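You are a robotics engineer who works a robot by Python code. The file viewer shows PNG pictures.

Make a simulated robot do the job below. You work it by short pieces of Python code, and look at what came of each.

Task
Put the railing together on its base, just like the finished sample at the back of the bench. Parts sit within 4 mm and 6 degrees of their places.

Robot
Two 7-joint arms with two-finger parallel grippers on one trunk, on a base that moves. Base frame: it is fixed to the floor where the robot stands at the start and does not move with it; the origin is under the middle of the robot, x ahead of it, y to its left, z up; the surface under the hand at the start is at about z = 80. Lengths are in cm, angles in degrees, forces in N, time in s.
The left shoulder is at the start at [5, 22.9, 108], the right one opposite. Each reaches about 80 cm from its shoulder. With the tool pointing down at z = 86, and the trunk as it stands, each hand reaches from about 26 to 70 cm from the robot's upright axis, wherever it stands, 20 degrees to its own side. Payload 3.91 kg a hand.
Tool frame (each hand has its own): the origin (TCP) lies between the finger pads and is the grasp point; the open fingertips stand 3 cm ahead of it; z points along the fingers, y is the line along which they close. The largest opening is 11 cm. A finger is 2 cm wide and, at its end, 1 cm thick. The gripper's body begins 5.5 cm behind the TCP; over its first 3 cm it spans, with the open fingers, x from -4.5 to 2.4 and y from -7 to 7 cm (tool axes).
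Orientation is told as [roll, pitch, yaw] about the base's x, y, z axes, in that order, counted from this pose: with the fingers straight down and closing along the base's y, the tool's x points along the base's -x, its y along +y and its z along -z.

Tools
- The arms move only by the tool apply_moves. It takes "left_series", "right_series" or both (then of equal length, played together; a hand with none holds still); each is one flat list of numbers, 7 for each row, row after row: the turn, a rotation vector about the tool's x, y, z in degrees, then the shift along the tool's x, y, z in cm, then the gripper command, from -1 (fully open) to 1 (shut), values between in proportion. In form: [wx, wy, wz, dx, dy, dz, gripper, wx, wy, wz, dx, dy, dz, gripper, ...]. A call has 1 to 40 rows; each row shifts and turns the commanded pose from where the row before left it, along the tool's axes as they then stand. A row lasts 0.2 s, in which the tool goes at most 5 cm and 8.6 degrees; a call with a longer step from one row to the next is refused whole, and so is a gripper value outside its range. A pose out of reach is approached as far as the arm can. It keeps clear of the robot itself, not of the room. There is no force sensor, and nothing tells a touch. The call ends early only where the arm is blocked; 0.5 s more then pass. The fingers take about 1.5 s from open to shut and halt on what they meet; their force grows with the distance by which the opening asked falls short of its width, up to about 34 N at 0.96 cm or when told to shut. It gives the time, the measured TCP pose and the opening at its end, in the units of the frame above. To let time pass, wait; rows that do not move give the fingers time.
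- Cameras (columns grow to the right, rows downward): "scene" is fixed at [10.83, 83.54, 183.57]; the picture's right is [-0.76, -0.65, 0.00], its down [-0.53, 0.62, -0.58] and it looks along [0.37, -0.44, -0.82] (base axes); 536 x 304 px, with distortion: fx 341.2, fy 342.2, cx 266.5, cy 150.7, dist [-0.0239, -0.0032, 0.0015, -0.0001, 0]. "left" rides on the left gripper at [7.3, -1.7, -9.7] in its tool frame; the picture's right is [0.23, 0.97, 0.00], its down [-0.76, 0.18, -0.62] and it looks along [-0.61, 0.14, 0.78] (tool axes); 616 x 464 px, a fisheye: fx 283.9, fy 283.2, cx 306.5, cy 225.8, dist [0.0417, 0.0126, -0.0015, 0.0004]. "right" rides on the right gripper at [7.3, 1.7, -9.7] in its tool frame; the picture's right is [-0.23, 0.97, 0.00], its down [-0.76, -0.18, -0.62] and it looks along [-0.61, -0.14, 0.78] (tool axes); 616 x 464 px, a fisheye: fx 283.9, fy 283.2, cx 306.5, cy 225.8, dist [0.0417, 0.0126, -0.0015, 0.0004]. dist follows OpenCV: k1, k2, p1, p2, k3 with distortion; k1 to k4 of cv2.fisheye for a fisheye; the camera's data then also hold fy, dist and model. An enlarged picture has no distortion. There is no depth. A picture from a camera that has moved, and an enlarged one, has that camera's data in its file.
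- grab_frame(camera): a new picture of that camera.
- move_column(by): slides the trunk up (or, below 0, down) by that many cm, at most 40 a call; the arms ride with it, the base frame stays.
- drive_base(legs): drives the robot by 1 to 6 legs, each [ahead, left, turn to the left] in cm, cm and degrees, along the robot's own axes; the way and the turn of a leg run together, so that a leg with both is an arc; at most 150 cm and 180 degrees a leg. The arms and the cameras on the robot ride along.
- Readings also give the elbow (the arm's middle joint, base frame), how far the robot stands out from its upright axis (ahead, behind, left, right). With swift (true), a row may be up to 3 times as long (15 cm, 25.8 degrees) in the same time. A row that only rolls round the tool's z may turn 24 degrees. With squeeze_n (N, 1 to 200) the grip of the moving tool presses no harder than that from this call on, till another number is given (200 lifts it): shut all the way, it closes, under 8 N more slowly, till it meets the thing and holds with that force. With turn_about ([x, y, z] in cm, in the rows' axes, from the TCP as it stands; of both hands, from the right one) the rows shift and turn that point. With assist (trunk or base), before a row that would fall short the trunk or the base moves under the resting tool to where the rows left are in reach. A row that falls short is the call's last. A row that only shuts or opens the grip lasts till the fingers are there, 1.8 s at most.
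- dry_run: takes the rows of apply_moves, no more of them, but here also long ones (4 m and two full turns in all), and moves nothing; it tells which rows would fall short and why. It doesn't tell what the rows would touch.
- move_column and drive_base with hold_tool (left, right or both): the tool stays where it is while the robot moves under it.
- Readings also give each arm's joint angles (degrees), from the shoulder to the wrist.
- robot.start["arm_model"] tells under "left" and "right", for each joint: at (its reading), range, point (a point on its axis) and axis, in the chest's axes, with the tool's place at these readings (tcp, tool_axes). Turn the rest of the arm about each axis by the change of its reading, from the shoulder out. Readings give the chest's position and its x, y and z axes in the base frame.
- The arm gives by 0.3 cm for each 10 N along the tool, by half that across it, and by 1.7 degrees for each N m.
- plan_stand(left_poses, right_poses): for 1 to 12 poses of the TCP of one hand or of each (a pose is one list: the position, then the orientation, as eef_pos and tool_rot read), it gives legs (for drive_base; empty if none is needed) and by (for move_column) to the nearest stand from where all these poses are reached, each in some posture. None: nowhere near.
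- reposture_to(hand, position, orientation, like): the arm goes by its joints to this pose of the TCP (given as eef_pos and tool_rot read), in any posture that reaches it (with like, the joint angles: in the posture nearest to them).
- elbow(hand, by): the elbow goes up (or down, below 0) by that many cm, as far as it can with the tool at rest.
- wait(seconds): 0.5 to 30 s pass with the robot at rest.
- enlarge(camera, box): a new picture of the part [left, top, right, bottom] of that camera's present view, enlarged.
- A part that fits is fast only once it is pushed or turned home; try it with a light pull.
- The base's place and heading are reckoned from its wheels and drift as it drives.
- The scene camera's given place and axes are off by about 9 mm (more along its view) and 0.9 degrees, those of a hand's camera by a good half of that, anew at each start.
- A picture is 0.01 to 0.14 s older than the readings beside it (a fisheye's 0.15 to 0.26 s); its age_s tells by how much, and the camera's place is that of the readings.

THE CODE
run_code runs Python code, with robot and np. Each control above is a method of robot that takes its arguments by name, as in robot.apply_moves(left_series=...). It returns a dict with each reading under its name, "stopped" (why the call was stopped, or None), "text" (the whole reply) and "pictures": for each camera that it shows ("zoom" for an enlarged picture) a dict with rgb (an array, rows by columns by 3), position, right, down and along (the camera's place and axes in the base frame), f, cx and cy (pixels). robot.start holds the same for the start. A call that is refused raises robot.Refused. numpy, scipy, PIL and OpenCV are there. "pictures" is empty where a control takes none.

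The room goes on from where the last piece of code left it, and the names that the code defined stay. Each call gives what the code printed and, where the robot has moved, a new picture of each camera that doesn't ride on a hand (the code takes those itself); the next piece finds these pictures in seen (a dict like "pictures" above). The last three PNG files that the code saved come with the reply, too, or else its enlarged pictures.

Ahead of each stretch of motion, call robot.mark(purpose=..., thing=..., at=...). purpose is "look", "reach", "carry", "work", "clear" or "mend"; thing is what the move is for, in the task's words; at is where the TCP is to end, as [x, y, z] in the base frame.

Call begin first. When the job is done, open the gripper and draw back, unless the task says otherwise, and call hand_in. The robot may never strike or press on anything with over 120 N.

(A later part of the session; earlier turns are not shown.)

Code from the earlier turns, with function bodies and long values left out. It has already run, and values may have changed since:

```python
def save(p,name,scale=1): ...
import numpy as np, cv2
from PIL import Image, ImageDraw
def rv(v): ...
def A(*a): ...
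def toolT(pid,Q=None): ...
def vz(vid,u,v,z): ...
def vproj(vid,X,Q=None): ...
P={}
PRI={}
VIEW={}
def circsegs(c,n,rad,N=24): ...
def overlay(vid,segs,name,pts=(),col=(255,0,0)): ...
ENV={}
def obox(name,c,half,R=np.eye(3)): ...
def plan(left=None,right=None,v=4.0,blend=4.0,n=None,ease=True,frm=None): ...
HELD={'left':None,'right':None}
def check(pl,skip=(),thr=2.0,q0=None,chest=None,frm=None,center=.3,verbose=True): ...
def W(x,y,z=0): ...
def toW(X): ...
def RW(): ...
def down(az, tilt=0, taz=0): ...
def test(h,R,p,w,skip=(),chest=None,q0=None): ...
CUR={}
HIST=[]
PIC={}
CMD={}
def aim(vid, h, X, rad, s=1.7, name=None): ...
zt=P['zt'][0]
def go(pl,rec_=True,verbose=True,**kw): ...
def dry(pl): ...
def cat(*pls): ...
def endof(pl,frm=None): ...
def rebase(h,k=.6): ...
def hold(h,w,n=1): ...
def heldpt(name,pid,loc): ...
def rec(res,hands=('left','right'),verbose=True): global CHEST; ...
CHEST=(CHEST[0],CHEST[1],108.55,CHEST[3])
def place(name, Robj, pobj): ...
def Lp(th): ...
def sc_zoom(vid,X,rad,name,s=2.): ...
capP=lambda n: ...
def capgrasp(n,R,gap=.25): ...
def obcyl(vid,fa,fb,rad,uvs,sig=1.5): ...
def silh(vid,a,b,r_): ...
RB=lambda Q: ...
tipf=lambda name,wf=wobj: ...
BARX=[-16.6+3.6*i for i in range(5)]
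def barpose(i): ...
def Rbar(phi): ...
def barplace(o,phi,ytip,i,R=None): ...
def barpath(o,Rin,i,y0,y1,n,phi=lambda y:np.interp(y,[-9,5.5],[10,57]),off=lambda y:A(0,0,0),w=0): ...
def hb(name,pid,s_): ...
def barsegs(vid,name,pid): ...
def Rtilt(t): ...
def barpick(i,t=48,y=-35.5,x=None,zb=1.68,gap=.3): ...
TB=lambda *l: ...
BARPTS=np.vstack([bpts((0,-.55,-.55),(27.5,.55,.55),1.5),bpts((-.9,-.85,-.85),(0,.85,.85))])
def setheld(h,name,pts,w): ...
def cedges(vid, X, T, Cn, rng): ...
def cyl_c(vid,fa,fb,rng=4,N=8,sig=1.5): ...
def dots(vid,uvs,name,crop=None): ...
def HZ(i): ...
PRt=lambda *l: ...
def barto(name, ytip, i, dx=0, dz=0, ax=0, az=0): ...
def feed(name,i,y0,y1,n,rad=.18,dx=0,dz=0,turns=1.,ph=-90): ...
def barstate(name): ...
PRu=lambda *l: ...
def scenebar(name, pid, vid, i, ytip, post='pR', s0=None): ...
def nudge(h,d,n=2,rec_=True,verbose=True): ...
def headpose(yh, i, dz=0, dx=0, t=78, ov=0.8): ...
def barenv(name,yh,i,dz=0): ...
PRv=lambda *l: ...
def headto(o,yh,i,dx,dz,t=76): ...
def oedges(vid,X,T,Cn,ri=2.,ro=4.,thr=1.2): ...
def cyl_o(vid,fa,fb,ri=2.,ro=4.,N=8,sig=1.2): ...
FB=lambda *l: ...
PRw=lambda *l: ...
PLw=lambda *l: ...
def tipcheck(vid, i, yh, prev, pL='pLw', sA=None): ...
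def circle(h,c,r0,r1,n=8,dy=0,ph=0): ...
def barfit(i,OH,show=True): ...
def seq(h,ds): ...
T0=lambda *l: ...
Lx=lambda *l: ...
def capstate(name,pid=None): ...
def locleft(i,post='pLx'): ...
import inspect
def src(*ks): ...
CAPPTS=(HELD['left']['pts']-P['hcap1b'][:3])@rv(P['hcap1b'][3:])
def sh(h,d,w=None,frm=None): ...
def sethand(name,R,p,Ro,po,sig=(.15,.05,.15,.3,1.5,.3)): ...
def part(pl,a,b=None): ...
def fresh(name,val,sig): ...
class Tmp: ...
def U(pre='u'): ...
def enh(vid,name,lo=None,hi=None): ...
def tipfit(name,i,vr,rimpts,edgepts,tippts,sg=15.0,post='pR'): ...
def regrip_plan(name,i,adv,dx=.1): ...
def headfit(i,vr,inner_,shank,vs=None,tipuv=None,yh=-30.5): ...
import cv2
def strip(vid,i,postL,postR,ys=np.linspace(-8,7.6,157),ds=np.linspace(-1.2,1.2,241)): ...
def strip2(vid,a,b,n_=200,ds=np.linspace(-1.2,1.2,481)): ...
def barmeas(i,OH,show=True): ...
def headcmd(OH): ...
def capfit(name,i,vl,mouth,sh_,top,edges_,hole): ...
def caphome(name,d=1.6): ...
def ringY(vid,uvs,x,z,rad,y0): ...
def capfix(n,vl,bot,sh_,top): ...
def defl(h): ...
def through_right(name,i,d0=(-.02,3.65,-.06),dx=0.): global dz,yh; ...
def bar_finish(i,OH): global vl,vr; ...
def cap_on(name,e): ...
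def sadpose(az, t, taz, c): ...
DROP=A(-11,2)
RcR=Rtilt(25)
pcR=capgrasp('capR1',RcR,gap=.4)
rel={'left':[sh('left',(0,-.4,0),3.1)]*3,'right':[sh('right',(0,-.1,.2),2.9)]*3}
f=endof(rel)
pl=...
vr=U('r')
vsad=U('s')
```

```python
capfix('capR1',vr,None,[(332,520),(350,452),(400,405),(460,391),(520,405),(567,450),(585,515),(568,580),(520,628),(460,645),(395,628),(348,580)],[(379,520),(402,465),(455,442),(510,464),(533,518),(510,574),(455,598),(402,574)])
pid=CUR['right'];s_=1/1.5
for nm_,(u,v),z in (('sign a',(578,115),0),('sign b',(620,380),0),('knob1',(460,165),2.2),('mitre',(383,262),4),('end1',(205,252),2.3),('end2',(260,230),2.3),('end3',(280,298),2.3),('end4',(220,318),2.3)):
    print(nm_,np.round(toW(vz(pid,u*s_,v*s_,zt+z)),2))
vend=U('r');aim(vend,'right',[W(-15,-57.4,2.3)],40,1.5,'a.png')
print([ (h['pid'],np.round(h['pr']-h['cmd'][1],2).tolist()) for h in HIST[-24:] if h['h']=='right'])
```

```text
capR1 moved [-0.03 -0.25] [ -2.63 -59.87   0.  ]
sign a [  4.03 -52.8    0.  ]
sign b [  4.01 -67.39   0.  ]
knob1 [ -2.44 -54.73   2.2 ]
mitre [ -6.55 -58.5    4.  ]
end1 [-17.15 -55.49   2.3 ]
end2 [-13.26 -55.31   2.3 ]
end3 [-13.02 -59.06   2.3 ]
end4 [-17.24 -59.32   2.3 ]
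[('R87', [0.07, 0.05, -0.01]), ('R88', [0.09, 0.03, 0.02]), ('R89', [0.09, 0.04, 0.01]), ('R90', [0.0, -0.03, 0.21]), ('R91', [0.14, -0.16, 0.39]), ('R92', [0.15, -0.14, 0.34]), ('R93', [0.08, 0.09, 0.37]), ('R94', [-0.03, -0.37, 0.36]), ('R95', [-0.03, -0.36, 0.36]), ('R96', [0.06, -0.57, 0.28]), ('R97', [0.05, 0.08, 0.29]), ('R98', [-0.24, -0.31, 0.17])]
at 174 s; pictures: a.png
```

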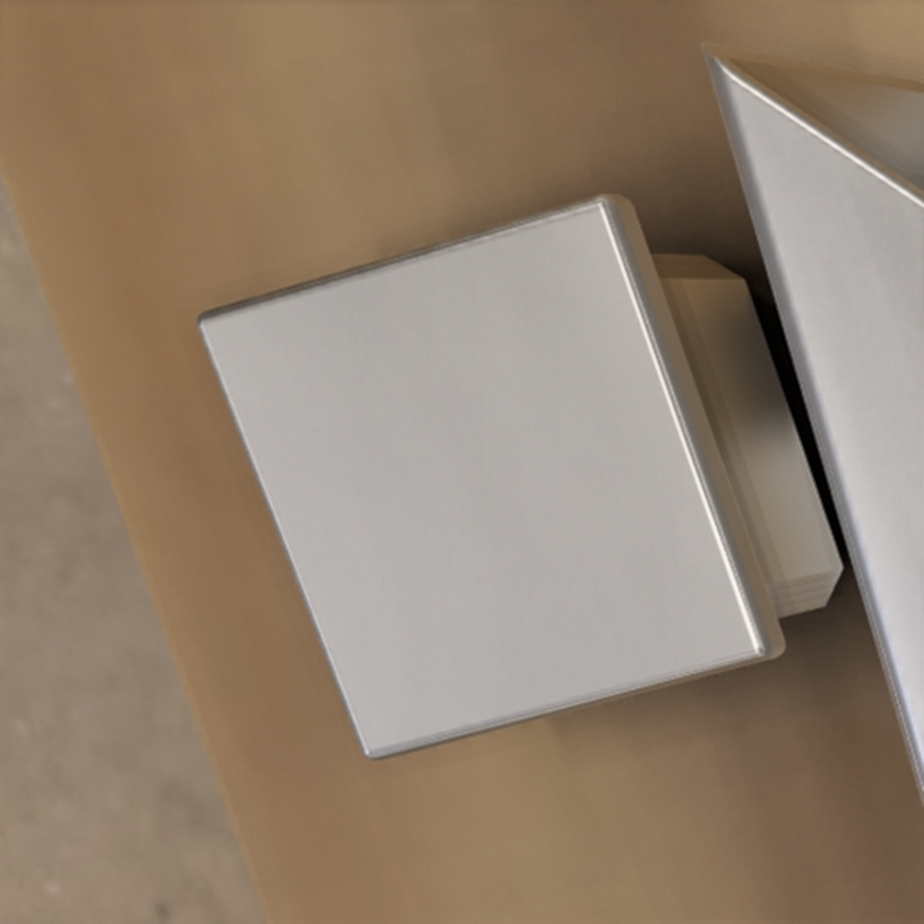

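```python
rebase('right',.8)
pcR=capgrasp('capR1',RcR,gap=.4)
r=go(plan(right=[(RcR,pcR,2.9)],n=4),rec_=False)
r=go(hold('right',0.))
Rr,pr_=toolT(CUR['right']);sethand('hcapR',Rr,pr_,RW()@down(90),capP('capR1'));P['hcapR'][1]=0;print(np.round(P['hcapR'],2))
setheld('right','hcapR',CAPPTS,1.75);ENV.pop('capR1')
Rd,pd=place('hcapR',RW()@down(78),W(*DROP,0.0))
pl=plan(right=[sh('right',(0,0,6)),(Rd,W(-11,-30,11),0),(Rd,pd+A(0,0,4),0),(Rd,pd+A(0,0,.6),0)])
print(len(pl['right']));check(pl,thr=3);dry(pl)
```

```text
L99 W [-12.93  21.96  12.9 ] w 3.14 -cmd [ 0.07 -0.04 -0.1 ] [-0.2  -0.14  0.05] fk- [-0.03  0.01  0.03] q [62, 97, -57, 116, -70, 88, -74] el [25, 83, 110]
R99 W [ -2.29 -60.84   3.5 ] w 1.74 -cmd [ 0.36  0.18 -0.02] [-0.18  0.3   0.24] fk- [-0.02 -0.06 -0.06] q [86, 91, -99, 101, -67, 73, -82] el [28, -25, 108]
t 175.4 trunk 107.88 stopped None
[ -0.58   0.     3.58  -0.33 -24.8    0.17]
21
rows 21 ikerr {'right': 0.0} self 11.2 ('cam', 'cam', 19)
  near: ['r table-held 0.7@20', 'r table-finger 1.0@20', 'r knob1-finger 2.1@0', 'r knob1-held 2.3@0', 'r mitre1-finger 2.6@0', 'r postR-body 2.6@15']
  right q end [83.0, -6.0, -96.0, 98.0, -111.0, 65.0, 34.0] margin [82.0, 17.0, 50.0, 1.0, 53.0, 35.0, 90.0] elbow [57.0, 12.0, 104.0]
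dry: every row is in reach
at 175 s; pictures: scene
```

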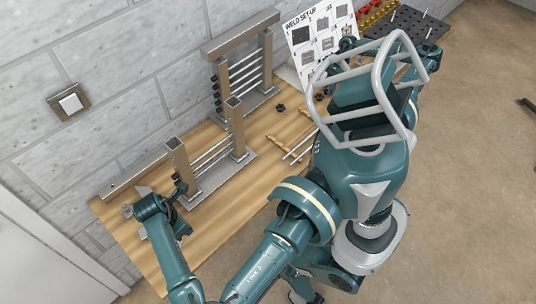

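```python
rebase('right',.7)
pl=plan(right=[sh('right',(0,0,6)),(RW()@down(84,22,84),W(-4,-38,8.5),0),(Rd,W(-11,-18,7.5),0),(Rd,pd+A(0,0,3.5),0),(Rd,pd+A(0,0,.6),0)],blend=3)
print(len(pl['right']));check(pl,thr=3);dry(pl)
vr=U('r');aim(vr,'right',[heldpt('hcapR',CUR['right'],(0,0,-1))(P)],50,1.5,'a.png')
```

```text
21
rows 21 ikerr {'right': 0.0} self 11.2 ('cam', 'cam', 19)
  near: ['r table-held 0.7@20', 'r table-finger 1.0@20', 'r knob1-finger 2.0@0', 'r knob1-held 2.2@0', 'r bar1-finger 2.5@12', 'r postR-body 2.6@15', 'r bar1-held 2.7@13', 'r mitre1-finger 2.8@0', 'r strip2-held 2.8@11']
  right q end [82.0, -6.0, -95.0, 98.0, -112.0, 66.0, 34.0] margin [82.0, 17.0, 50.0, 9.0, 52.0, 35.0, 90.0] elbow [57.0, 12.0, 103.0]
dry: every row is in reach
at 175 s; pictures: scene, a.png
```

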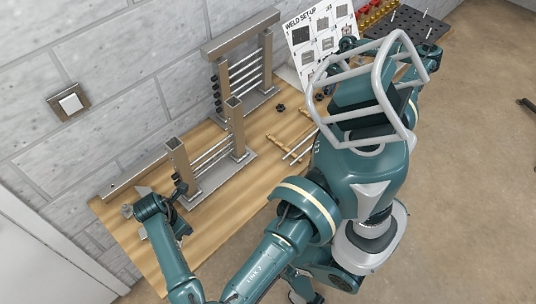

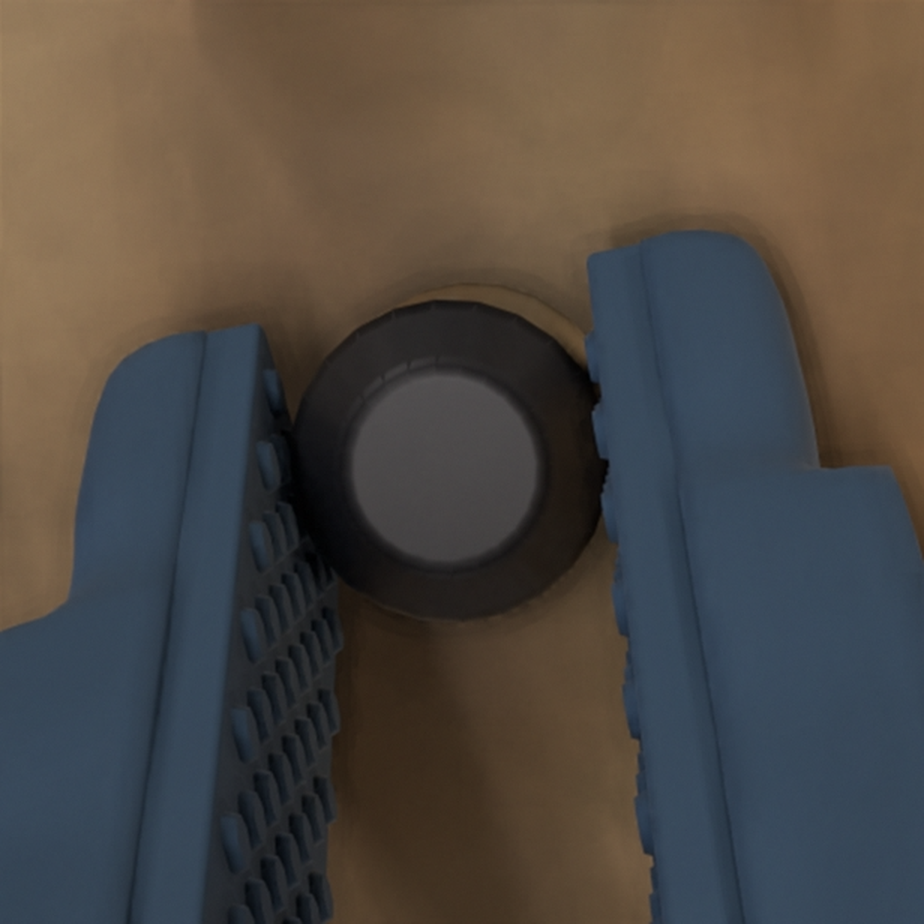

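```python
robot.mark(purpose='carry',thing='fourth cap to where the left hand can reach it',at=list(pd))
r=go(pl)
capstate('hcapR',CUR['right'])
save(PIC['right'],'b.png',1.)
```

```text
L100 W [-12.96  21.98  12.92] w 3.14 -cmd [ 0.04 -0.03 -0.08] [-0.19 -0.14  0.06] fk- [-0.05  0.04  0.04] q [62, 98, -57, 116, -70, 88, -74] el [25, 83, 110]
R100 W [-10.82   1.37   3.95] w 1.75 -cmd [ 0.38  0.3  -0.15] [ 0.05 -0.05 -0.01] fk- [ 0.01 -0.01 -0.04] q [84, -7, -97, 96, -110, 63, 34] el [57, 12, 105]
t 180.0 trunk 107.79 stopped None
cap mouth [-10.639   2.331   0.45 ] axis [  0.1   0.1 -57.3]
at 180 s; pictures: scene, b.png
```

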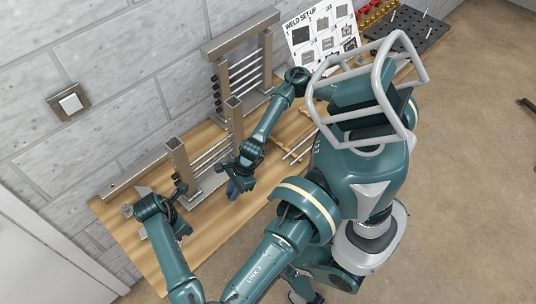

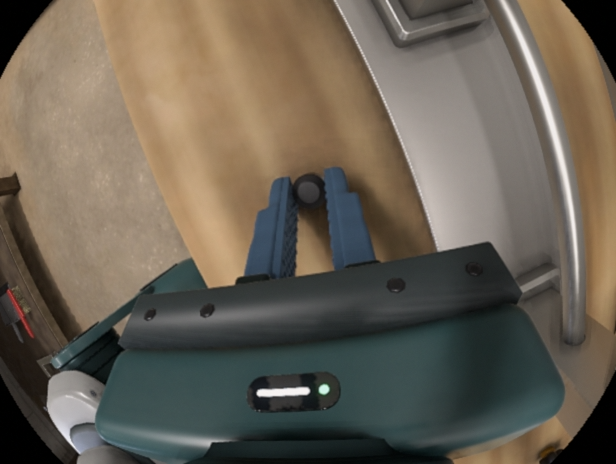

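```python
for dzc in (0,5,10,14):
  ch=(CHEST[0],CHEST[1],CHEST[2]+dzc,CHEST[3]);print('trunk',dzc)
  for i in (1,0):
    for t in (50,42):
      R_,p_=barpick(i,t,-33.5);print(' bar',i,t,end=' ');test('right',R_,p_+A(0,0,2),2.6,skip=('bar%d'%i,),chest=ch,q0={'right':A(97,81,-120,134,-62,35,-58)})
  for az,t in ((-40,35),(-45,42)):
    Rc=RW()@down(az,t,az);pc=capgrasp('capR2',Rc);print(' capR2',az,t,end=' ');test('right',Rc,pc,3.,skip=('capR2',),chest=ch,q0={'right':A(50,88,-70,55,-84,39,9)})
```

```text
trunk 0
 bar 1 50 right marg 5 [69.0, 86.0, -96.0, 139.0, -71.0, 35.0, -55.0] [31.0, -24.0, 106.0] [(0.8, ('bar0', 'finger')), (2.3, ('table', 'finger')), (3.6, ('bar0', 'body')), (4.2, ('strip1', 'body'))]
 bar 1 42 right marg 2 [74.0, 83.0, -96.0, 142.0, -84.0, 42.0, -38.0] [32.0, -24.0, 106.0] [(0.8, ('bar0', 'finger')), (2.3, ('table', 'finger')), (5.0, ('bar0', 'body')), (5.6, ('strip1', 'body'))]
 bar 0 50 right no ik
 bar 0 42 right no ik
 capR2 -40 35 right marg 50 [48.0, 88.0, -67.0, 52.0, -84.0, 40.0, 9.0] [30.0, -24.0, 107.0] [(0.3, ('table', 'finger')), (0.8, ('plate', 'finger')), (1.0, ('sign', 'finger')), (1.6, ('knob3', 'finger'))]
 capR2 -45 42 right marg 55 [43.0, 92.0, -69.0, 61.0, -98.0, 30.0, 32.0] [28.0, -25.0, 108.0] [(0.2, ('table', 'finger')), (0.8, ('sign', 'finger')), (1.0, ('plate', 'finger')), (1.1, ('knob3', 'finger'))]
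trunk 5
 bar 1 50 right marg 10 [60.0, 82.0, -97.0, 134.0, -74.0, 29.0, -60.0] [32.0, -24.0, 109.0] [(0.8, ('bar0', 'finger')), (2.3, ('table', 'finger')), (3.6, ('bar0', 'body')), (4.2, ('strip1', 'body'))]
 bar 1 42 right marg 7 [65.0, 80.0, -97.0, 137.0, -91.0, 36.0, -40.0] [34.0, -24.0, 109.0] [(0.8, ('bar0', 'finger')), (2.3, ('table', 'finger')), (5.0, ('bar0', 'body')), (5.6, ('strip1', 'body'))]
 bar 0 50 right marg 4 [56.0, 86.0, -98.0, 140.0, -81.0, 26.0, -57.0] [30.0, -24.0, 110.0] [(0.7, ('bar1', 'finger')), (2.3, ('table', 'finger')), (3.6, ('bar1', 'body')), (4.2, ('strip1', 'body'))]
 bar 0 42 right marg 1 [61.0, 83.0, -98.0, 143.0, -99.0, 34.0, -35.0] [32.0, -24.0, 110.0] [(0.7, ('bar1', 'finger')), (2.3, ('table', 'finger')), (5.0, ('bar1', 'body')), (5.6, ('strip1', 'body'))]
 capR2 -40 35 right marg 44 [44.0, 84.0, -70.0, 46.0, -79.0, 33.0, 6.0] [31.0, -24.0, 109.0] [(0.3, ('table', 'finger')), (0.8, ('plate', 'finger')), (1.0, ('sign', 'finger')), (1.6, ('knob3', 'finger'))]
 capR2 -45 42 right marg 54 [40.0, 87.0, -72.0, 56.0, -97.0, 23.0, 33.0] [30.0, -24.0, 111.0] [(0.2, ('table', 'finger')), (0.8, ('sign', 'finger')), (1.0, ('plate', 'finger')), (1.1, ('knob3', 'finger'))]
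trunk 10
 bar 1 50 right marg 17 [53.0, 77.0, -98.0, 127.0, -74.0, 24.0, -67.0] [34.0, -23.0, 112.0] [(0.8, ('bar0', 'finger')), (2.3, ('table', 'finger')), (3.6, ('bar0', 'body')), (4.2, ('strip1', 'body'))]
 bar 1 42 right marg 13 [57.0, 76.0, -98.0, 131.0, -96.0, 30.0, -43.0] [35.0, -23.0, 112.0] [(0.8, ('bar0', 'finger')), (2.3, ('table', 'finger')), (5.0, ('bar0', 'body')), (5.6, ('strip1', 'body'))]
 bar 0 50 right marg 11 [49.0, 80.0, -99.0, 133.0, -82.0, 21.0, -63.0] [32.0, -24.0, 113.0] [(0.7, ('bar1', 'finger')), (2.3, ('table', 'finger')), (3.6, ('bar1', 'body')), (4.2, ('strip1', 'body'))]
 bar 0 42 right marg 7 [52.0, 79.0, -99.0, 137.0, -106.0, 28.0, -36.0] [33.0, -24.0, 113.0] [(0.7, ('bar1', 'finger')), (2.3, ('table', 'finger')), (5.0, ('bar1', 'body')), (5.6, ('strip1', 'body'))]
 capR2 -40 35 right marg 36 [40.0, 77.0, -71.0, 38.0, -71.0, 29.0, -1.0] [33.0, -23.0, 111.0] [(0.3, ('table', 'finger')), (0.8, ('plate', 'finger')), (1.0, ('sign', 'finger')), (1.6, ('knob3', 'finger'))]
 capR2 -45 42 right marg 46 [38.0, 81.0, -75.0, 48.0, -92.0, 18.0, 29.0] [32.0, -24.0, 113.0] [(0.2, ('table', 'finger')), (0.8, ('sign', 'finger')), (1.0, ('plate', 'finger')), (1.1, ('knob3', 'finger'))]
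trunk 14
 bar 1 50 right marg 23 [48.0, 73.0, -98.0, 121.0, -70.0, 21.0, -75.0] [35.0, -23.0, 114.0] [(0.8, ('bar0', 'finger')), (2.3, ('table', 'finger')), (3.6, ('bar0', 'body')), (4.2, ('strip1', 'body'))]
 bar 1 42 right marg 19 [51.0, 72.0, -99.0, 125.0, -97.0, 26.0, -46.0] [36.0, -22.0, 114.0] [(0.8, ('bar0', 'finger')), (2.3, ('table', 'finger')), (5.0, ('bar0', 'body')), (5.6, ('strip1', 'body'))]
 bar 0 50 right marg 18 [44.0, 76.0, -99.0, 126.0, -78.0, 17.0, -71.0] [34.0, -23.0, 115.0] [(0.7, ('bar1', 'finger')), (2.3, ('table', 'finger')), (3.6, ('bar1', 'body')), (4.2, ('strip1', 'body'))]
 bar 0 42 right marg 14 [46.0, 74.0, -98.0, 130.0, -108.0, 24.0, -38.0] [34.0, -23.0, 114.0] [(0.7, ('bar1', 'finger')), (2.3, ('table', 'finger')), (5.0, ('bar1', 'body')), (5.6, ('strip1', 'body'))]
 capR2 -40 35 right marg 23 [39.0, 68.0, -69.0, 25.0, -62.0, 28.0, -13.0] [36.0, -22.0, 112.0] [(0.3, ('table', 'finger')), (0.8, ('plate', 'finger')), (1.0, ('sign', 'finger')), (1.6, ('knob3', 'finger'))]
 capR2 -45 42 right marg 37 [35.0, 74.0, -75.0, 39.0, -81.0, 15.0, 18.0] [34.0, -23.0, 113.0] [(0.2, ('table', 'finger')), (0.8, ('sign', 'finger')), (1.0, ('plate', 'finger')), (1.1, ('knob3', 'finger'))]
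at 180 s; pictures: none, as the robot has not moved
```

```python
r=go(seq('right',[(0,0,-.3),(0,0,-.47)]));m=capstate('hcapR',CUR['right'])
fresh('capD1',W(m[0],m[1])[:2],(.3,.3))
robot.mark(purpose='clear',thing='fourth cap',at=list(CMD['right'][1]+A(0,0,10)))
r=go(hold('right',3.3),rec_=False);HELD['right']=None
z0={h:r[h+'_eef_pos'][2] for h in CMD}
r=robot.move_column(by=10)
dzs=[r[h+'_eef_pos'][2]-z0[h] for h in CMD];print(dzs,r['chest position'],r['stopped'])
for h in CMD: CMD[h]=(CMD[h][0],CMD[h][1]+A(0,0,10),CMD[h][2])
rec(r)
save(PIC['right'],'b.png',1.)
```

```text
L101 W [-12.97  21.98  12.91] w 3.14 -cmd [ 0.03 -0.02 -0.09] [-0.19 -0.13  0.06] fk- [-0.05  0.03  0.02] q [62, 98, -57, 116, -70, 88, -74] el [25, 83, 110]
R101 W [-10.87   1.27   3.55] w 1.75 -cmd [ 0.32  0.2  -0.08] [ 0.02 -0.06 -0.02] fk- [-0.06 -0.   -0.01] q [84, -6, -98, 97, -110, 63, 34] el [57, 12, 104]
t 180.7 trunk 107.76 stopped None
cap mouth [-10.688   2.223   0.053] axis [  0.1   0.  -57.3]
[9.950000000000003, 9.920000000000002] [21.86, 29.31, 117.95] None
L102 W [-12.96  22.01  22.9 ] w 3.14 -cmd [ 0.04  0.   -0.1 ] [-0.15 -0.09  0.04] fk- [-0.07 -0.02  0.02] q [64, 97, -59, 116, -70, 88, -74] el [25, 83, 120]
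R102 W [-10.94   1.28  13.47] w 3.33 -cmd [ 0.26  0.22 -0.16] [-0.01  0.02 -0.09] fk- [-0.01 -0.01 -0.02] q [84, -7, -98, 96, -110, 62, 34] el [57, 12, 114]
t 183.0 trunk 117.95 stopped None
at 183 s; pictures: scene, b.png
```

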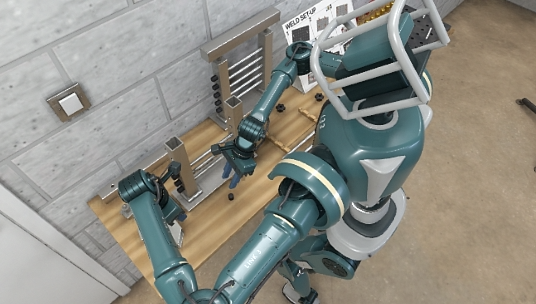

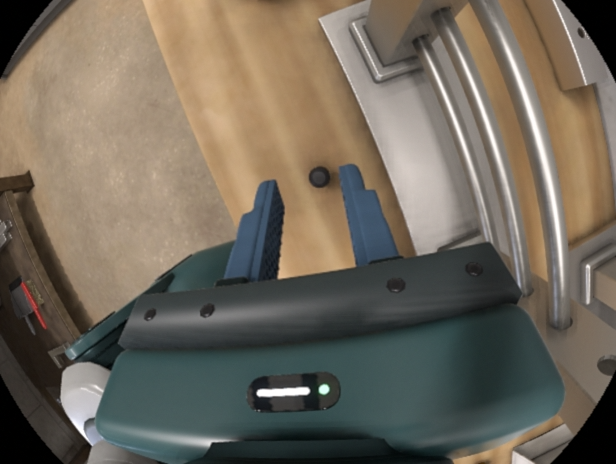

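```python
def rebp(h,k=.7):
    R,p=toolT(CUR[h]);R0_,p0,w=CMD[h];CMD[h]=(R0_,p0+k*(p-p0),w)
rebp('right',.7)
vr=U('r');aim(vr,'right',[capP('capD1')+A(0,0,1)],30,1.)
print(np.round(toW(vz(CUR['right'],319,177,zt+2.05)),2),np.round(toW(capP('capD1')),2))
obox('capD1',capP('capD1')+A(0,0,1),(1,1,1),RW())
Rc=RW()@down(270,0,90);pc=capgrasp('capD1',Rc,gap=.35)
Rb,pb=barpick(1,50,-33.5)
pl=plan(left=[(RW()@down(270,-10,90),W(-12,14,18),3.1),(Rc,pc+A(0,0,9),3.1),(Rc,pc+A(0,0,5),3.1)],
        right=[(RW()@down(84,35,84),W(-11.5,-18,11),2.8),(Rb,pb+A(0,0,5.),2.6),(Rb,pb+A(0,0,3.3),2.6)])
print(len(pl['left']));check(pl,thr=3);dry(pl)
```

```text
[-10.7    2.48   2.05] [-10.69   2.22   0.  ]
12
rows 12 ikerr {'left': 0.0, 'right': 0.0} self 12.3 ('cam', 'cam', 0)
  near: ['r bar1-finger 1.4@11', 'r bar0-finger 1.4@11', 'l postL-body 2.5@7', 'r postR-body 2.9@2']
  left q end [59.0, 58.0, -79.0, 129.0, -112.0, 88.0, -24.0] margin [107.0, 50.0, 68.0, 11.0, 52.0, 23.0, 100.0] elbow [42.0, 78.0, 109.0]
  right q end [66.0, 78.0, -110.0, 129.0, -71.0, 23.0, -67.0] margin [86.0, 19.0, 32.0, 8.0, 38.0, 53.0, 105.0] elbow [35.0, -23.0, 114.0]
dry: every row is in reach
at 183 s; pictures: scene, 625_zoom.png
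```

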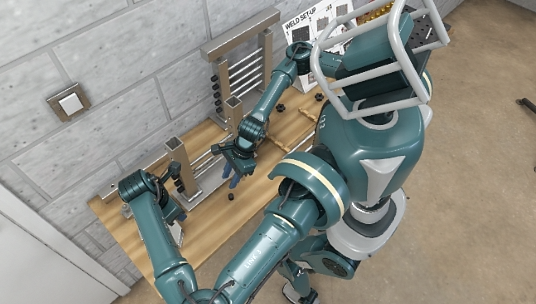

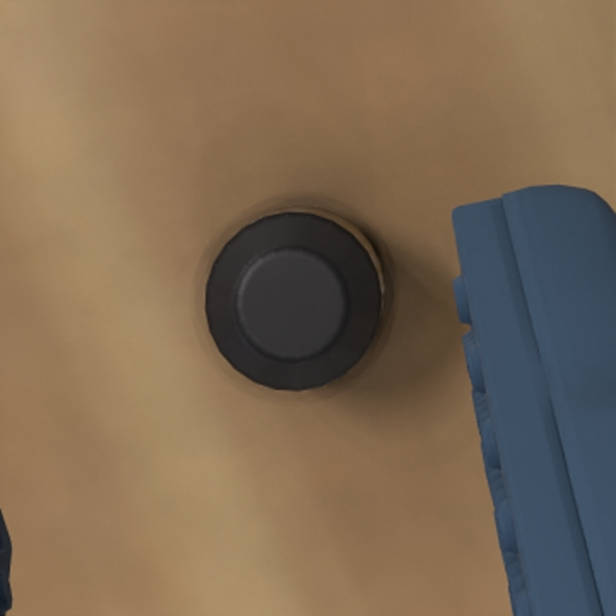

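```python
capfix('capD1',vr,None,[(np.cos(a)*89+294,np.sin(a)*89+301) for a in np.arange(0,6.2,.6)],[(np.cos(a)*56+292,np.sin(a)*56+304) for a in np.arange(0,6.2,.8)])
pc=capgrasp('capD1',Rc,gap=.35)
pl=plan(left=[(RW()@down(270,-10,90),W(-12,14,18),3.1),(Rc,pc+A(0,0,9),3.1),(Rc,pc+A(0,0,4.5),3.1)],
        right=[(RW()@down(84,35,84),W(-11.5,-18,11),2.8),(Rb,pb+A(0,0,5.),2.6),(Rb,pb+A(0,0,3.3),2.6)])
robot.mark(purpose='reach',thing='fourth bar and fourth cap',at=list(pb))
r=go(pl)
vl=U('l');aim(vl,'left',[capP('capD1'),capP('capD1')+A(0,0,2)],45,1.5)
c=capP('capD1');up=A(0,0,1.)
overlay(vl,circsegs(c,up,.951)+circsegs(c+up*1.752,up,.951)+circsegs(c+up*2.049,up,.583),'a.png')
vr=U('r');aim(vr,'right',[W(BARX[1],-20.6,1.68),W(BARX[1],-33,1.68)],25,1.5)
overlay(vr,silh(vr,W(BARX[1],-48.4,1.68),W(BARX[1],-20.7,1.68),.59)+circsegs(W(BARX[1],-20.75,1.68),RW()[:,1],.44),'b.png')
```

```text
capD1 moved [0.01 0.17] [-10.7    2.39   0.  ]
L103 W [-10.63   2.4    7.86] w 3.14 -cmd [ 0.06 -0.    0.01] [-0.09 -0.03  0.1 ] fk- [-0.   -0.04 -0.03] q [53, 58, -73, 129, -114, 91, -26] el [42, 78, 107]
R103 W [-13.11 -35.08   6.3 ] w 2.71 -cmd [-0.11 -0.05  0.04] [-0.4  -0.33 -0.18] fk- [ 0.05 -0.03  0.02] q [79, 77, -123, 130, -70, 20, -67] el [35, -23, 115]
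t 186.1 trunk 117.67 stopped None
at 186 s; pictures: scene, a.png, b.png
```

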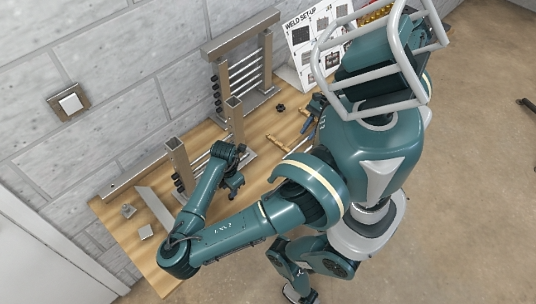

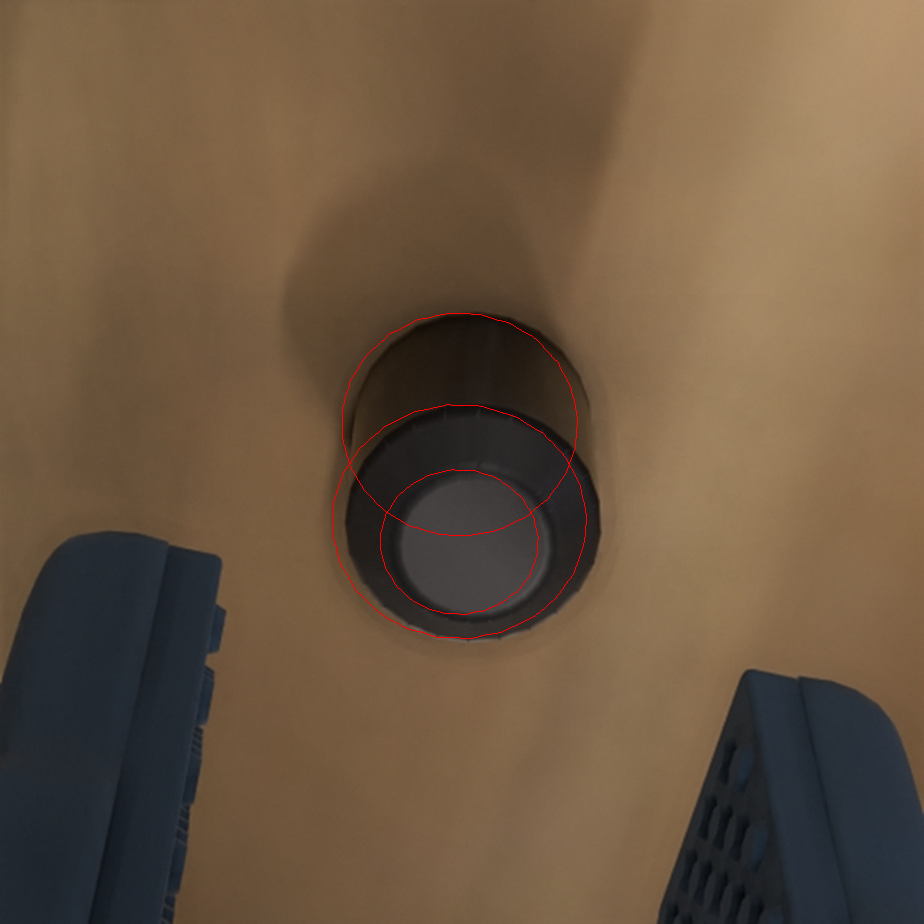

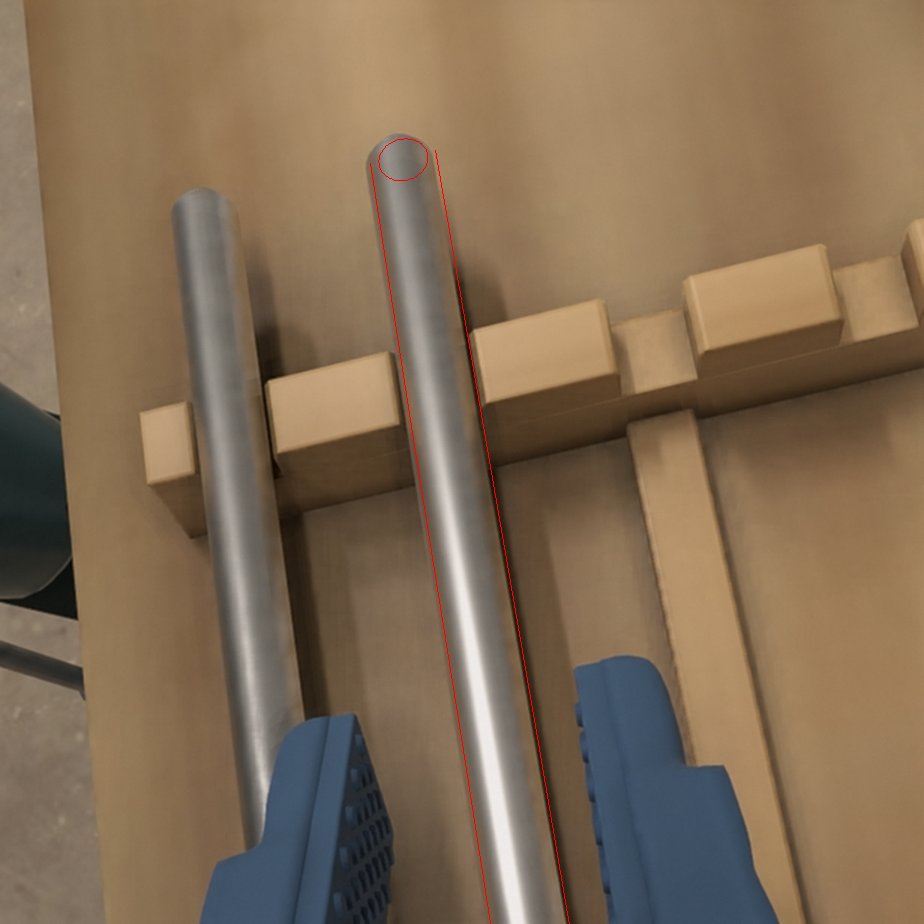

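```python
P['capD1']=P['capD1']+(RW()@A(-.1,0,0))[:2];pc=capgrasp('capD1',Rc,gap=.35)-RW()@A(.05,0,0)
pl=plan(left=[(Rc,pc,3.1)],right=[(Rb,pb+RW()@A(.03,0,0),2.6)],n=4)
r=go(pl,rec_=False)
r=go({h:[(CMD[h][0],CMD[h][1],0.)] for h in CMD})
Rl,pl_=toolT(CUR['left']);sethand('hcap4',Rl,pl_,RW()@down(270),capP('capD1'));P['hcap4'][1]=0;PRI['hcap4'][0][1]=0
Rr,pr_=toolT(CUR['right']);sethand('hb4',Rr,pr_,RW()@down(90),W(BARX[1],-48.35,1.68),(.2,.02,.2,.01,1.5,.3));P['hb4'][1]=0;P['hb4'][5]=0;PRI['hb4'][0][:]=P['hb4']
print(np.round(P['hcap4'],2),np.round(P['hb4'],2),np.round(P['hb3'],2))
setheld('left','hcap4',CAPPTS,1.75);setheld('right','hb4',BARPTS,1.12)
for k in('bar1','head1','capD1'): ENV.pop(k,None)
Rt,pt=barto('hb4',-13.6,3,dx=.05);Rt=rv(A(.2,.2,0))@Rt
Rl,pl_=place('hcap4',Lp(90),W(0,15.6,HZ(3)+.05))
pl=plan(left=[sh('left',(0,0,5)),(RW()@down(270,-15,90),W(-12,17,15),0),(RW()@down(270,-55,90),W(-6,24,19),0),(Rl,pl_+RW()@A(0,3,0),0),(Rl,pl_,0)],
        right=[sh('right',(0,0,4.5)),(Rt,pt+RW()@A(-.5,-4,0),0),(Rt,pt,0)])
print(len(pl['left']));check(pl,thr=3.);dry(pl)
```

```text
L104 W [-10.84   2.5    3.32] w 1.77 -cmd [ 0.02  0.11 -0.03] [-0.1  -0.07  0.11] fk- [ 0.    0.02 -0.  ] q [49, 57, -76, 126, -120, 86, -27] el [41, 77, 105]
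R104 W [-13.02 -35.09   2.96] w 1.13 -cmd [-0.05 -0.06  0.01] [ 0.01  0.02 -0.08] fk- [-0.01 -0.02 -0.  ] q [71, 73, -121, 125, -63, 17, -77] el [37, -23, 113]
t 188.0 trunk 117.66 stopped None
[ 0.1   0.    3.32 -0.08 -0.09  0.11] [ -9.51   0.    -9.34   0.02 -50.     0.  ] [ -9.4   -0.01  -9.55  -0.09 -50.33  -0.06]
19
rows 19 ikerr {'left': 0.0, 'right': 0.0} self 17.8 ('cam', 'held', 0)
  near: ['r strip1-held -0.1@0', 'r strip2-held 0.1@0', 'r table-finger 0.9@0', 'r postR-held 0.9@18', 'r bar0-finger 0.9@0', 'r table-held 1.4@0', 'l table-held 1.4@0', 'l table-finger 1.7@0', 'r head0-held 1.9@1', 'r bar0-body 2.2@0', 'l capC-held 2.2@18', 'l capC-finger 2.2@18']
  left q end [51.0, 62.0, -64.0, 57.0, -13.0, 102.0, -107.0] margin [113.0, 56.0, 71.0, 13.0, 46.0, 9.0, 65.0] elbow [40.0, 79.0, 108.0]
  right q end [77.0, 61.0, -84.0, 117.0, -67.0, 46.0, -42.0] margin [93.0, 69.0, 29.0, 14.0, 93.0, 68.0, 97.0] elbow [44.0, -20.0, 114.0]
dry: every row is in reach
at 188 s; pictures: scene
```

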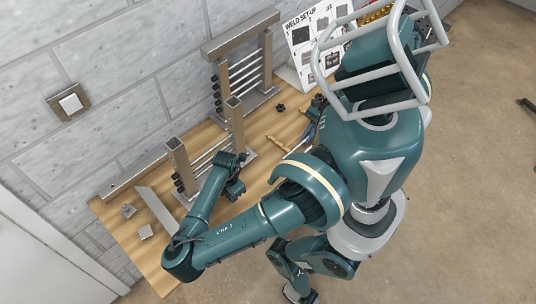

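```python
Rt,pt=barto('hb4',-13.6,3,dx=.05,dz=.05)
pl=plan(left=[sh('left',(0,0,5)),(RW()@down(270,-15,90),W(-12,17,15),0),(RW()@down(270,-55,90),W(-6,24,19),0),(Rl,pl_+RW()@A(0,3,0),0),(Rl,pl_,0)],
        right=[sh('right',(0,0,4.5)),(Rt,pt+RW()@A(-.5,-4,0),0),(Rt,pt,0)])
robot.mark(purpose='carry',thing='fourth bar to its hole, fourth cap',at=list(pt))
r=go(pl)
barstate('hb4')
vr=U('r');aim(vr,'right',[W(0,-13,HZ(3)),W(0,-15.5,HZ(3))],38,1.5);enh(vr,'c.png',55,135)
```

```text
L105 W [-0.24 19.01 19.4 ] w 1.77 -cmd [-0.23  0.11  0.02] [ 0.15 -0.02 -0.01] fk- [ 0.04 -0.02  0.02] q [48, 62, -58, 57, -16, 102, -106] el [39, 79, 108]
R105 W [ -0.06 -28.11  20.95] w 1.12 -cmd [-0.11  0.01  0.18] [-0.04 -0.02 -0.12] fk- [-0.01  0.03 -0.04] q [96, 60, -106, 118, -57, 38, -48] el [44, -19, 119]
t 192.2 trunk 118.01 stopped None
tip [ -0.028 -13.595  19.659] head [ -0.085 -41.375  19.677]
at 192 s; pictures: scene, c.png
```

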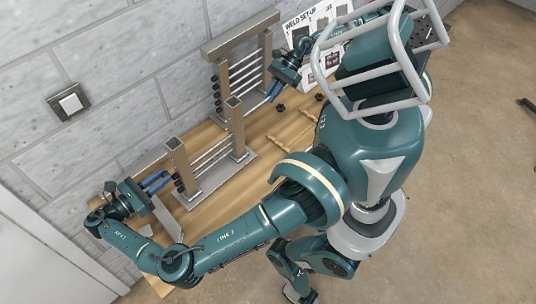

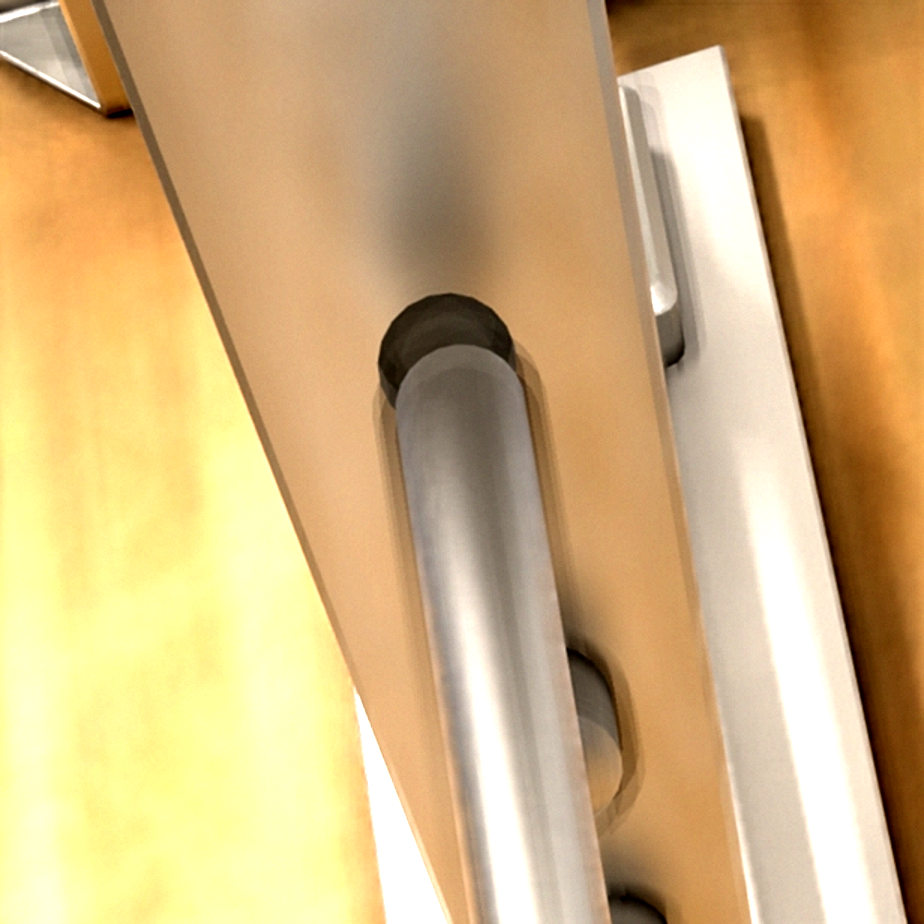

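```python
nm,e=tipfit('hb4',3,vr,[(378,365),(385,332),(410,304),(447,293),(484,304),(507,328),(515,358),(384,392)],[(397,420),(411,530),(426,630),(442,750),(464,900),(524,400),(547,540),(565,650),(585,780),(604,900)],[(412,368),(436,350),(468,344),(498,356)])
```

```text
tip [  0.02 -13.44  19.59] hole [ -0.03 -12.92  19.46] tip-hole [ 0.06 -0.52  0.13] diag 0.115 dir deg [-0.04 -0.95] inhand [ -9.1    0.05  -9.45   0.02 -50.9   -0.19] pose [ 0.08 -0.02 -0.01] post [ -0.06 -10.91   1.46   0.02   0.05   0.21]
at 192 s; pictures: a.png, b.png
```

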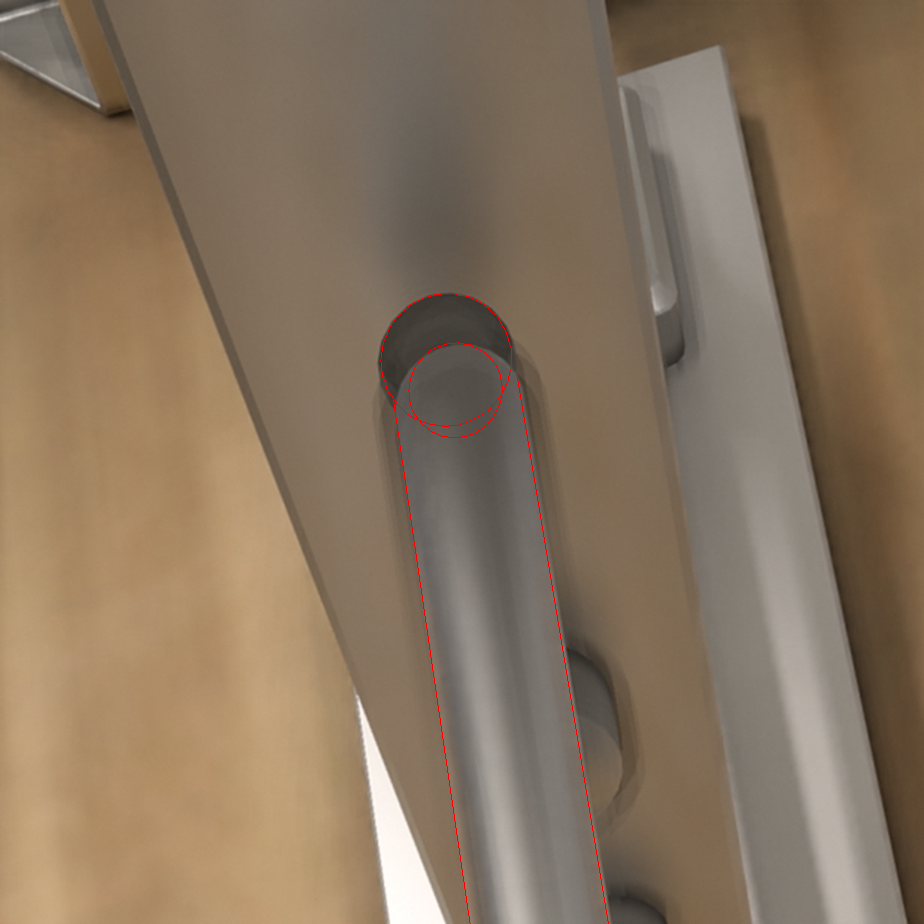

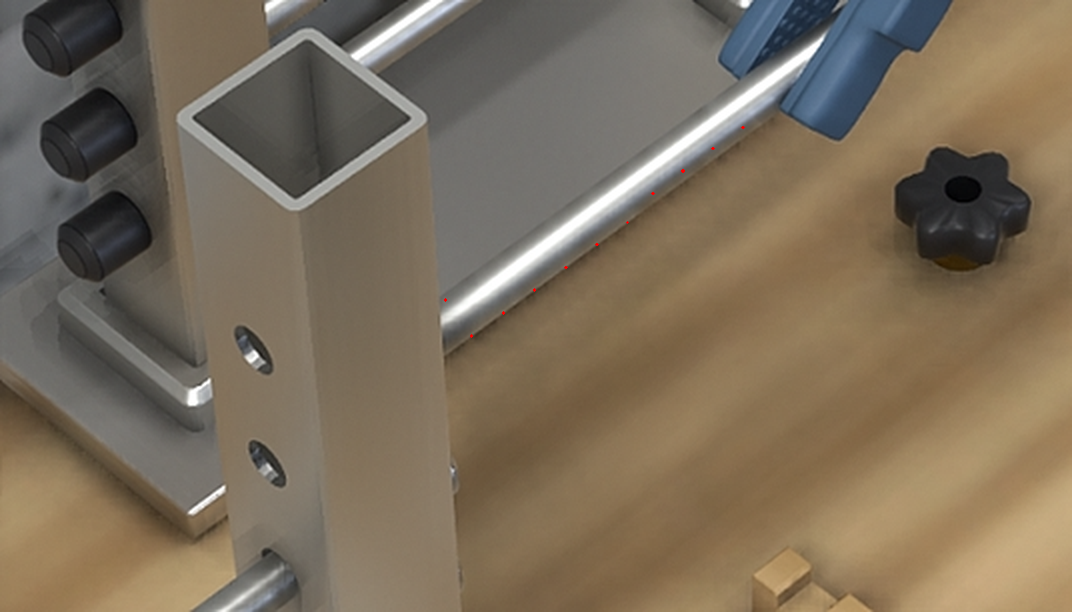

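```python
def showstrip(vs,nm,s0=16,s1=26,name='a.png'):
    a,b=hb(nm,CUR['right'],s0)(P),hb(nm,CUR['right'],s1)(P);im,ds,n=strip2(vs,a,b,ds=np.linspace(-1.2,1.2,241))
    out=cv2.resize(np.clip((im-60)*1.8,0,255).astype(np.uint8),(1000,482)).copy()
    for dd in(-.59,0,.59): out[int((dd+1.2)*200)+1,::8]=(255,0,0)
    Image.fromarray(out[::-1]).save(name)
    g=im.mean(2)
    for k in range(0,200,40):
        pr=g[:,k:k+40].mean(1);w_=np.clip(pr-.85*pr[60:180].max(),0,None);w_[:40]=0;w_[200:]=0;print('hl %.3f'%((w_@ds)/w_.sum()),end=' ')
    print(n@RW())
vs=[k for k in VIEW if k.startswith('sZ')][-1];showstrip(vs,nm)
```

```text
hl 0.050 hl 0.070 hl 0.086 hl 0.093 hl 0.095 [0.833 0.01  0.554]
at 192 s; pictures: a.png
```

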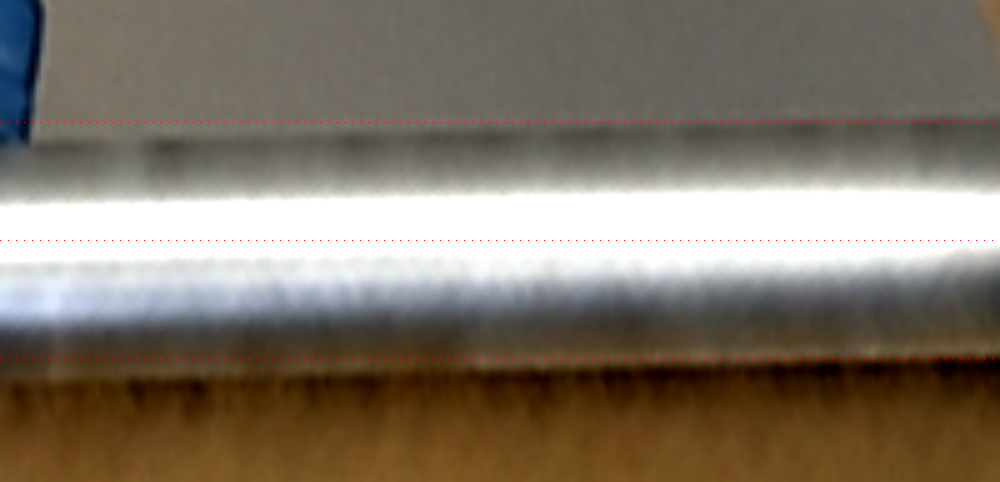

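```python
robot.mark(purpose='work',thing='fourth bar through the right post',at=list(CMD['right'][1]+RW()@A(-.1,11,-.15)))
r=nudge('right',(-.11,.15,-.16))
vr=U('r');aim(vr,'right',[W(0,-13,HZ(3)),W(0,-15.5,HZ(3))],38,1.5);enh(vr,'c.png',55,135)
def cyl_g(vid,fa,fb,rng=.2,N=5):
    # both silhouette edges from the straightened picture, as a pair of the bar's width
    a,b=fa(P),fb(P);im,ds,n=strip2(vid,a,b,n_=N*20,ds=np.linspace(-1.2,1.2,241));uv=[];k_=int(rng*100)
    for k in range(N):
        pr=im[:,k*20:k*20+20].mean(1);g=np.minimum(np.linalg.norm(np.gradient(cv2.GaussianBlur(pr,(1,9),2.),axis=0),axis=1),3.)+np.abs(np.gradient(cv2.GaussianBlur((pr[:,0]-pr[:,2])[:,None],(1,9),2.)[:,0]))
        _,j,w=max((g[j]+g[j+w],j,w) for j in range(61-k_,61+k_) for w in(117,118,119,120))
        c=a+(b-a)*(k*20+9.5)/(N*20-1);uv+=list(vproj(vid,np.array([c+n*ds[j],c+n*ds[j+w]])))
    obcyl(vid,fa,fb,RB,uv,1.);return uv
code=inspect.getsource(tipfit).replace("u=cyl_c(vs,hb(nm,pid,sg+2),hb(nm,pid,s1),5,10)","u=cyl_g(vs,hb(nm,pid,sg+2),hb(nm,pid,s1))").replace("dots(vs,u,'b.png')","showstrip(vs,nm,name='b.png')")
exec(code)
```

```text
L106 W [-0.24 19.06 19.39] w 1.77 -cmd [-0.22  0.16  0.01] [ 0.17 -0.05 -0.  ] fk- [ 0.04 -0.02  0.03] q [48, 62, -58, 57, -16, 102, -106] el [39, 79, 108]
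R106 W [ -0.09 -28.    20.74] w 1.12 -cmd [-0.03 -0.03  0.12] [-0.01  0.02 -0.09] fk- [-0.06  0.01 -0.03] q [95, 60, -106, 118, -58, 38, -48] el [44, -19, 119]
t 192.7 trunk 117.95 stopped None
at 193 s; pictures: scene, c.png
```

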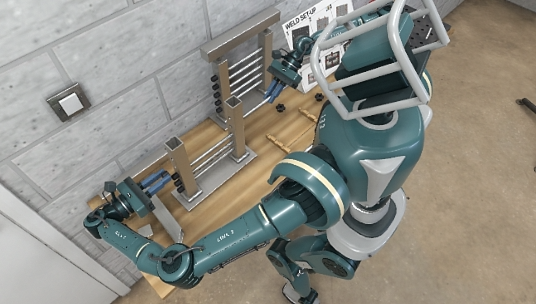

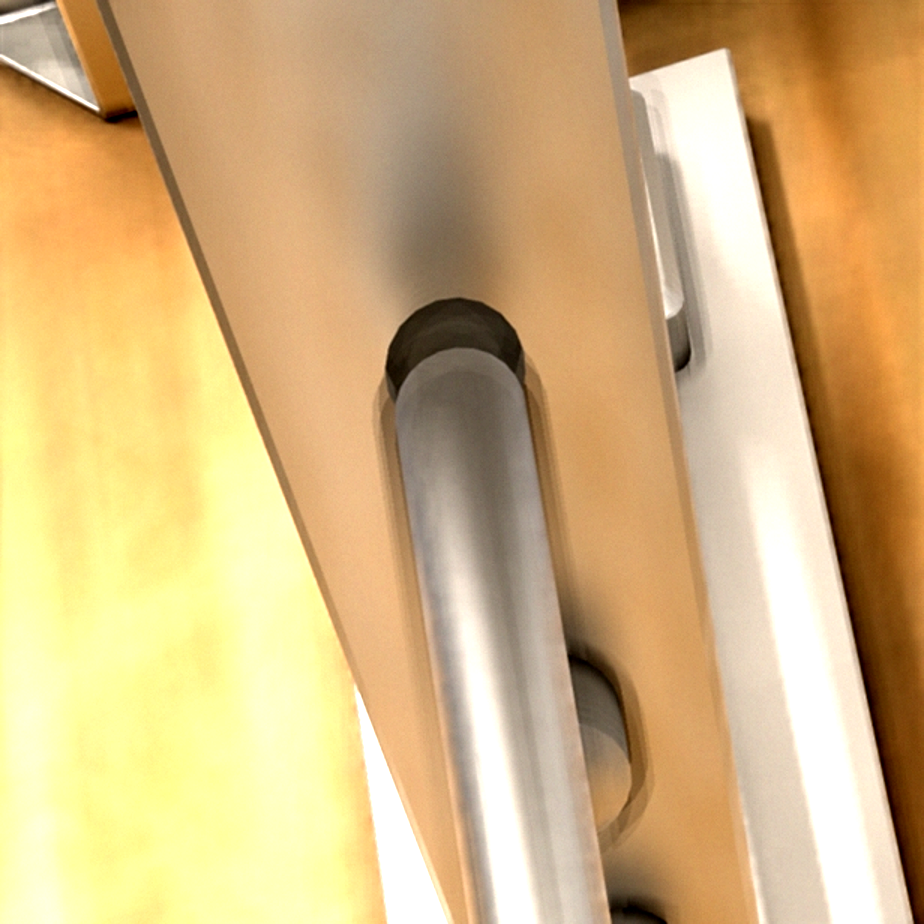

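```python
nm,e=tipfit('hb4',3,vr,[(386,368),(393,336),(419,308),(456,297),(493,308),(516,332),(524,362),(391,395)],[(397,425),(411,530),(426,630),(442,750),(464,900),(524,404),(547,540),(565,650),(585,780),(604,900)],[(412,372),(436,354),(468,348),(498,360)])
if abs(e[0]+.02)<.08 and abs(e@A(.85,0,.53)-.01)<.07:
    P['hb4']=P[nm].copy();r=go(seq('right',[(-.03,.45,0),(-.03,.95,0)]));barstate('hb4')
    vr=U('r');aim(vr,'right',[W(0,-13,HZ(3)),W(0,-15.5,HZ(3))],38,1.5);enh(vr,'a.png',55,135)
```

```text
tip [ -0.06 -13.35  19.5 ] hole [ -0.03 -12.94  19.44] tip-hole [-0.03 -0.41  0.06] diag 0.011 dir deg [0.08 0.15] inhand [ -9.5   -0.01  -9.23   0.02 -49.85  -0.03] pose [0.03 0.05 0.03] post [ -0.06 -10.93   1.44   0.02   0.05   0.19]
hl 0.132 hl 0.126 hl 0.116 hl 0.098 hl 0.072 [ 0.83  -0.003  0.557]
L107 W [-0.23 19.06 19.39] w 1.77 -cmd [-0.21  0.16  0.01] [ 0.2  -0.03 -0.01] fk- [ 0.04 -0.02  0.03] q [48, 62, -58, 57, -16, 102, -106] el [39, 79, 108]
R107 W [ -0.07 -27.02  20.72] w 1.12 -cmd [ 0.02 -0.    0.11] [-0.16  0.07 -0.1 ] fk- [ 0.01 -0.03 -0.03] q [96, 58, -106, 118, -59, 37, -46] el [45, -19, 119]
t 193.4 trunk 117.95 stopped None
tip [ -0.069 -12.422  19.411] head [ -0.103 -40.202  19.415]
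at 193 s; pictures: scene, b.png, a.png
```

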